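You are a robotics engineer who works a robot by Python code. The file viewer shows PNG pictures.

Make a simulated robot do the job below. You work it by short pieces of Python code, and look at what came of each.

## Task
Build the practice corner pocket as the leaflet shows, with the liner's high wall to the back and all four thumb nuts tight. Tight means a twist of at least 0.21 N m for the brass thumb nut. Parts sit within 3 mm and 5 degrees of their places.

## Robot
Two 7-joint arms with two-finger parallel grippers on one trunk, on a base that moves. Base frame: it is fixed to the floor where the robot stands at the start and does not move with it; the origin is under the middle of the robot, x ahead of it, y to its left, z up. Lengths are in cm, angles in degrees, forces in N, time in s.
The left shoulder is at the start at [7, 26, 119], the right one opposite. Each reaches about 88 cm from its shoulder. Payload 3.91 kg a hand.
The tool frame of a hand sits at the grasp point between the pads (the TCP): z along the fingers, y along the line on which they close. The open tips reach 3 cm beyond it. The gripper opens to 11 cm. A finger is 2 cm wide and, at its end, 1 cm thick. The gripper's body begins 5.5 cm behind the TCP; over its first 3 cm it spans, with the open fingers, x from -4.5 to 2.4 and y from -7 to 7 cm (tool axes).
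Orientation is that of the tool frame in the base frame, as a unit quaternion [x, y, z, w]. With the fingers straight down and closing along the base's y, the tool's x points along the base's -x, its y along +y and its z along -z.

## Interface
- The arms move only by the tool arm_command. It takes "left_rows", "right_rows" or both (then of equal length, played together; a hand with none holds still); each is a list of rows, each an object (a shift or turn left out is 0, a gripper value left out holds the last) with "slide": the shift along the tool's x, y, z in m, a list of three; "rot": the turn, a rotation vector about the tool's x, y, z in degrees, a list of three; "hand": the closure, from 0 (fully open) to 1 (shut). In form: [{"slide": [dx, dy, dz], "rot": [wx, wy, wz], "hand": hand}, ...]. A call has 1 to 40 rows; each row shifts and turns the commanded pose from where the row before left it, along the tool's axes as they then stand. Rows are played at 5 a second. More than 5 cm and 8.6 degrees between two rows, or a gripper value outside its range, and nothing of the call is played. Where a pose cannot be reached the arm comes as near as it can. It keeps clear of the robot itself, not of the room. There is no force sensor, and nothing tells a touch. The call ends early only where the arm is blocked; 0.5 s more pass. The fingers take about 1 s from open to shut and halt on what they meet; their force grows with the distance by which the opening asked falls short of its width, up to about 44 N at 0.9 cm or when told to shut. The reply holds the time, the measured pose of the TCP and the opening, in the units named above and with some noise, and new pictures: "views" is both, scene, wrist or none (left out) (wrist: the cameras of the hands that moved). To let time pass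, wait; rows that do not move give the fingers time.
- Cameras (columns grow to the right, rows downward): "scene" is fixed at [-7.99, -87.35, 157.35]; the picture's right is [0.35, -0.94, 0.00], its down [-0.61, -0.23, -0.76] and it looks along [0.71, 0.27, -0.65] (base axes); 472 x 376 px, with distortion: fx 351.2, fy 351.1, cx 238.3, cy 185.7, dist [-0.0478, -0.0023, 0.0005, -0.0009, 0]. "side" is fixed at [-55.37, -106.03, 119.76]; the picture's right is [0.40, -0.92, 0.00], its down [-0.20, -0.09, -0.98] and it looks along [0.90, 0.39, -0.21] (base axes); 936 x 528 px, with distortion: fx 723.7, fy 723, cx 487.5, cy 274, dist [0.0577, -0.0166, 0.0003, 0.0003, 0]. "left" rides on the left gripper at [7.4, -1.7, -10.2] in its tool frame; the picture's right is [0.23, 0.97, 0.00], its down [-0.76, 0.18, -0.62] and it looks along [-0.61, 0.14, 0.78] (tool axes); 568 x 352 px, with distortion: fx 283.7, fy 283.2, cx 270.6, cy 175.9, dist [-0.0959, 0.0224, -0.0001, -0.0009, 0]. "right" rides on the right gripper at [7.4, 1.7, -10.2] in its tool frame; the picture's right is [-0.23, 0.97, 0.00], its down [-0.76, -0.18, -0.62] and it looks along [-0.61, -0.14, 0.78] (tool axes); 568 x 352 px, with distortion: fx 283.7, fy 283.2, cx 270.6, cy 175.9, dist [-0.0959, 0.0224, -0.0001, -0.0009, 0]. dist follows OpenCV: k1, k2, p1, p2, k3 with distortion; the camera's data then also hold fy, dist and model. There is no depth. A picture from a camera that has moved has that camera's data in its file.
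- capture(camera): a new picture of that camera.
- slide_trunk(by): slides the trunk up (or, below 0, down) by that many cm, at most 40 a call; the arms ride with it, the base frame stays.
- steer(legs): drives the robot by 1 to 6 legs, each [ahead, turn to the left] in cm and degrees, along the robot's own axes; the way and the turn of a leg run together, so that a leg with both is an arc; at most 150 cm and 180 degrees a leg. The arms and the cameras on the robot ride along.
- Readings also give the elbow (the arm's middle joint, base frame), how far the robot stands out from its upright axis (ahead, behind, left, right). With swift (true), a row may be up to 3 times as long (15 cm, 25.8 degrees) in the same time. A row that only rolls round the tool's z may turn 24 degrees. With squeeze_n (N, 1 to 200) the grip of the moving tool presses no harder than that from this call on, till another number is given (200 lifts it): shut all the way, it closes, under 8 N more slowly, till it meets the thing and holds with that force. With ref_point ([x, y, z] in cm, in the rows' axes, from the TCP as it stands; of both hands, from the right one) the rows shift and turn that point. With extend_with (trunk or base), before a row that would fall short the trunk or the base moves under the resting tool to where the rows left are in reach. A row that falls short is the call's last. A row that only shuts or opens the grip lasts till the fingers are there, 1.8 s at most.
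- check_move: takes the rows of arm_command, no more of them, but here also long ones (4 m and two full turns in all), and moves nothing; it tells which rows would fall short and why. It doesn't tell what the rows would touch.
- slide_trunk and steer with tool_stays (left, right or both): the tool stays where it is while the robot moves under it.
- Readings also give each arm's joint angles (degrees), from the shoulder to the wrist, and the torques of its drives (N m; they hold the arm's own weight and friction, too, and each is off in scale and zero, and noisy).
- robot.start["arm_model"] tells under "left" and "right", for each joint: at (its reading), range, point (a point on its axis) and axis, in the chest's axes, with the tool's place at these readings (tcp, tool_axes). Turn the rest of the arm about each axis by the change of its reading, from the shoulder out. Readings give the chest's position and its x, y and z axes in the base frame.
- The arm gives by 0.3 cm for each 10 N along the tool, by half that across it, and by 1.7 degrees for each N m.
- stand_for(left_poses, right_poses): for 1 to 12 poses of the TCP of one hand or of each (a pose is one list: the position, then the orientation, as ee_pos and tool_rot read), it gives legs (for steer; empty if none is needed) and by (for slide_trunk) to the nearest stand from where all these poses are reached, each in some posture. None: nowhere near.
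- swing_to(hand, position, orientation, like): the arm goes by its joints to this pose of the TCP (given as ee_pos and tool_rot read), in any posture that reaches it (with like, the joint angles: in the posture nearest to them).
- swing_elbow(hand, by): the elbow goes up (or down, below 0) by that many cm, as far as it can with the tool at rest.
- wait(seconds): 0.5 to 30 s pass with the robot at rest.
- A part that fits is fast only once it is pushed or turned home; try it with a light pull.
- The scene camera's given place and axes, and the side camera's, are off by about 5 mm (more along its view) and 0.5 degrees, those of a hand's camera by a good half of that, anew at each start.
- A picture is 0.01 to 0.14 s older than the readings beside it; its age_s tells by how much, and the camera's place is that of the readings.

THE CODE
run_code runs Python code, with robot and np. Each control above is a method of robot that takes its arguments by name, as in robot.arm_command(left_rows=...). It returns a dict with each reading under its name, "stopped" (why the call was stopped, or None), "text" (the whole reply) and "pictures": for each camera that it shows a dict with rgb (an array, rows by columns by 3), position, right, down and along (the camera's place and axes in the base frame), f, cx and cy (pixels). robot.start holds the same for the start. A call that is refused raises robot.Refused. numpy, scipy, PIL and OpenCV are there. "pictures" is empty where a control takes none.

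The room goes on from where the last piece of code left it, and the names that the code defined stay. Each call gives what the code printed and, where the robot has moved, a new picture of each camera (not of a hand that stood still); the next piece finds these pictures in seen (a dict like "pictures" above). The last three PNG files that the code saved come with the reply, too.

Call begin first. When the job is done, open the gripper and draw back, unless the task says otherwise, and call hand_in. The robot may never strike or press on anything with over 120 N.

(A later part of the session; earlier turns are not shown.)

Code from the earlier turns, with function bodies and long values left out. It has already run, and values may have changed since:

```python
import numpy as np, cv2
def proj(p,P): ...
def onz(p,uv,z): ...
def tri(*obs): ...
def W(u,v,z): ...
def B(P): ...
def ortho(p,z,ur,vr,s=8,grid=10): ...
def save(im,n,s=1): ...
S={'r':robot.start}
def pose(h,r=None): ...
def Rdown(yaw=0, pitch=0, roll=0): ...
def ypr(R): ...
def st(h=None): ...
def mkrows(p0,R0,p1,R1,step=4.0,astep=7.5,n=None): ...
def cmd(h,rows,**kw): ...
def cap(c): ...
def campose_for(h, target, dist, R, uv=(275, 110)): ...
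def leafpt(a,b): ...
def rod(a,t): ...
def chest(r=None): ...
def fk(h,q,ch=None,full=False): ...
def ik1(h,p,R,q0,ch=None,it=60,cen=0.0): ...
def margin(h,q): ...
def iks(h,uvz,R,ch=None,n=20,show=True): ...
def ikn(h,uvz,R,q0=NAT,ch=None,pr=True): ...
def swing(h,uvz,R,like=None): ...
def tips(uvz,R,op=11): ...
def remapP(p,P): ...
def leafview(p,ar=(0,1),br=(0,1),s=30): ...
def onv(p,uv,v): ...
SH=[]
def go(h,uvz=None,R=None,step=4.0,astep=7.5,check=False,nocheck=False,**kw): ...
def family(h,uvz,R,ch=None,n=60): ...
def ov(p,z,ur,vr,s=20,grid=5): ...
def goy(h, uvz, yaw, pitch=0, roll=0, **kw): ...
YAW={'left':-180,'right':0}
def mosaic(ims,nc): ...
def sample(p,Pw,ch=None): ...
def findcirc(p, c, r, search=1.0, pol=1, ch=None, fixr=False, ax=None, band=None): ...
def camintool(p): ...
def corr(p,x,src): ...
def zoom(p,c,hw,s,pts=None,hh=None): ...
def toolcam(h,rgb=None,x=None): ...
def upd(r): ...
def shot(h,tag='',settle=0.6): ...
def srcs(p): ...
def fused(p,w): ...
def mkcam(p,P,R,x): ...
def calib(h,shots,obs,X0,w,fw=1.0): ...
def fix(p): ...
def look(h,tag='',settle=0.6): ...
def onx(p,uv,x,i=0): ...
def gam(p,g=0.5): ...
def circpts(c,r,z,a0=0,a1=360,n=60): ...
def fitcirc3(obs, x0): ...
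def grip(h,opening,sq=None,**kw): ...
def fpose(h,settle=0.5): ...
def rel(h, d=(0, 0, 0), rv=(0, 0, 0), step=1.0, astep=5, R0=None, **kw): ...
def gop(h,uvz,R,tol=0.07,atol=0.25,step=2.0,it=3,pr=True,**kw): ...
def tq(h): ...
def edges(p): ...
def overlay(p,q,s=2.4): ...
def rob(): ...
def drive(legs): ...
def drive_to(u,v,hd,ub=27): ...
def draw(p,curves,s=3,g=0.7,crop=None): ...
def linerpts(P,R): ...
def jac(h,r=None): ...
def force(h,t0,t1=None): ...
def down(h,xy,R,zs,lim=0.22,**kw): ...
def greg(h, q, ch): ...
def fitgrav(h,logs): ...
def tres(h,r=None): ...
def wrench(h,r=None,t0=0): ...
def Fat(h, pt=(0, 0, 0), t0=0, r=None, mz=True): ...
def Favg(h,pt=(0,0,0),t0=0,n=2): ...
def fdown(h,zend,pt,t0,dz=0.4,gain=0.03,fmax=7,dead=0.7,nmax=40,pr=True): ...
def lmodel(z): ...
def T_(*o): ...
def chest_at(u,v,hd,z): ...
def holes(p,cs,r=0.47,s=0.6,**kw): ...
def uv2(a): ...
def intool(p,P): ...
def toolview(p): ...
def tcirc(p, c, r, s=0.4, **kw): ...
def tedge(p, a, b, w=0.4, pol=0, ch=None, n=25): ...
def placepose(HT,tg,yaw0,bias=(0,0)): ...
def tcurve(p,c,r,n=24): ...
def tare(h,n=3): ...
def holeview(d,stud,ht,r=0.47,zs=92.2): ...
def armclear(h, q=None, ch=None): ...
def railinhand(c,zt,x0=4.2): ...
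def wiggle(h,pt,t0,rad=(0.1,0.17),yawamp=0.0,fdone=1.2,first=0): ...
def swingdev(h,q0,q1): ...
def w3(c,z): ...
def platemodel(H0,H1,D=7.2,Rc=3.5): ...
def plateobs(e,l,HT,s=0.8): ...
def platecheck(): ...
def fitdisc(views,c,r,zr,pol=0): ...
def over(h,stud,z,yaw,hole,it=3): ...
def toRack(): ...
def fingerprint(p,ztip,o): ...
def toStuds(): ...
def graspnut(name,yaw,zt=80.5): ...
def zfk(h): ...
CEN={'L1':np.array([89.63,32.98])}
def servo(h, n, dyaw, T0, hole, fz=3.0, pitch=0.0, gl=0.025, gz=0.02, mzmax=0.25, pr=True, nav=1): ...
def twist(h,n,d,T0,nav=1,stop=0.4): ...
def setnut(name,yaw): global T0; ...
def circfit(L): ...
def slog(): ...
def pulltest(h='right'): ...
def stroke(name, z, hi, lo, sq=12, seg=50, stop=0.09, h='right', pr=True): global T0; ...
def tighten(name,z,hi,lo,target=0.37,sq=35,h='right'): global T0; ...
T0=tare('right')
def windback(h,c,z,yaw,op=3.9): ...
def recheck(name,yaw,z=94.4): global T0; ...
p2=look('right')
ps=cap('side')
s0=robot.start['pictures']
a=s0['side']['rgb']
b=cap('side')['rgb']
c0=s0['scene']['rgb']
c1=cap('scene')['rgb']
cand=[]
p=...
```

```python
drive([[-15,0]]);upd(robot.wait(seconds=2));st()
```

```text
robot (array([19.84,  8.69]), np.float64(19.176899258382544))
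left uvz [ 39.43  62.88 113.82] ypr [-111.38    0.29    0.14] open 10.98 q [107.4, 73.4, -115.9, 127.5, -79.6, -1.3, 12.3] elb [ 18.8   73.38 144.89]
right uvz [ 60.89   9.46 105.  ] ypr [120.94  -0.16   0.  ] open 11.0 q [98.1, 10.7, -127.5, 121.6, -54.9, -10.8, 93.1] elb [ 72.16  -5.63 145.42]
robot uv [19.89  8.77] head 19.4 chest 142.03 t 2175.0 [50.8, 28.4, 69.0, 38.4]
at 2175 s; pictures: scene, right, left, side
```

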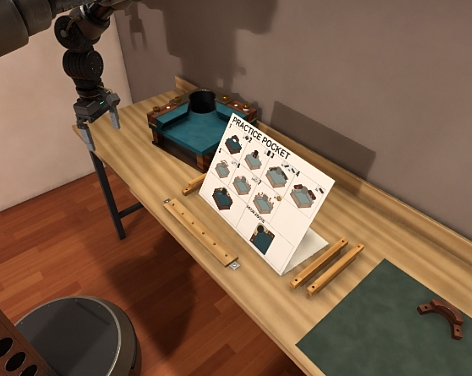

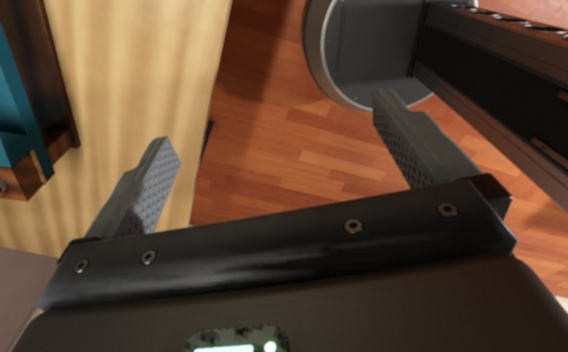

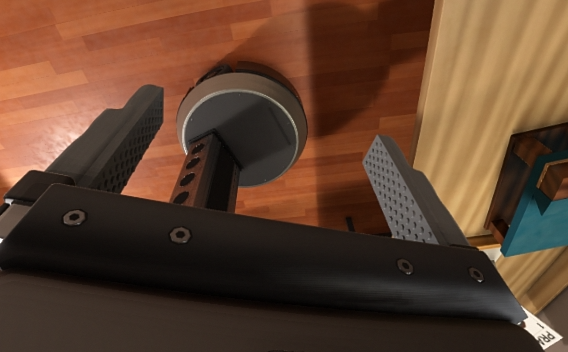

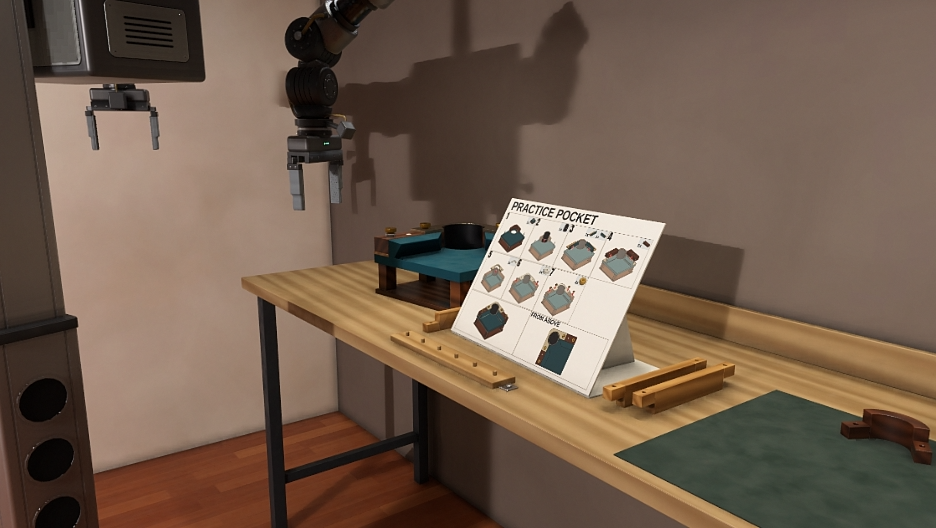

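Request:
hand_in()

```text
Handed in.
```

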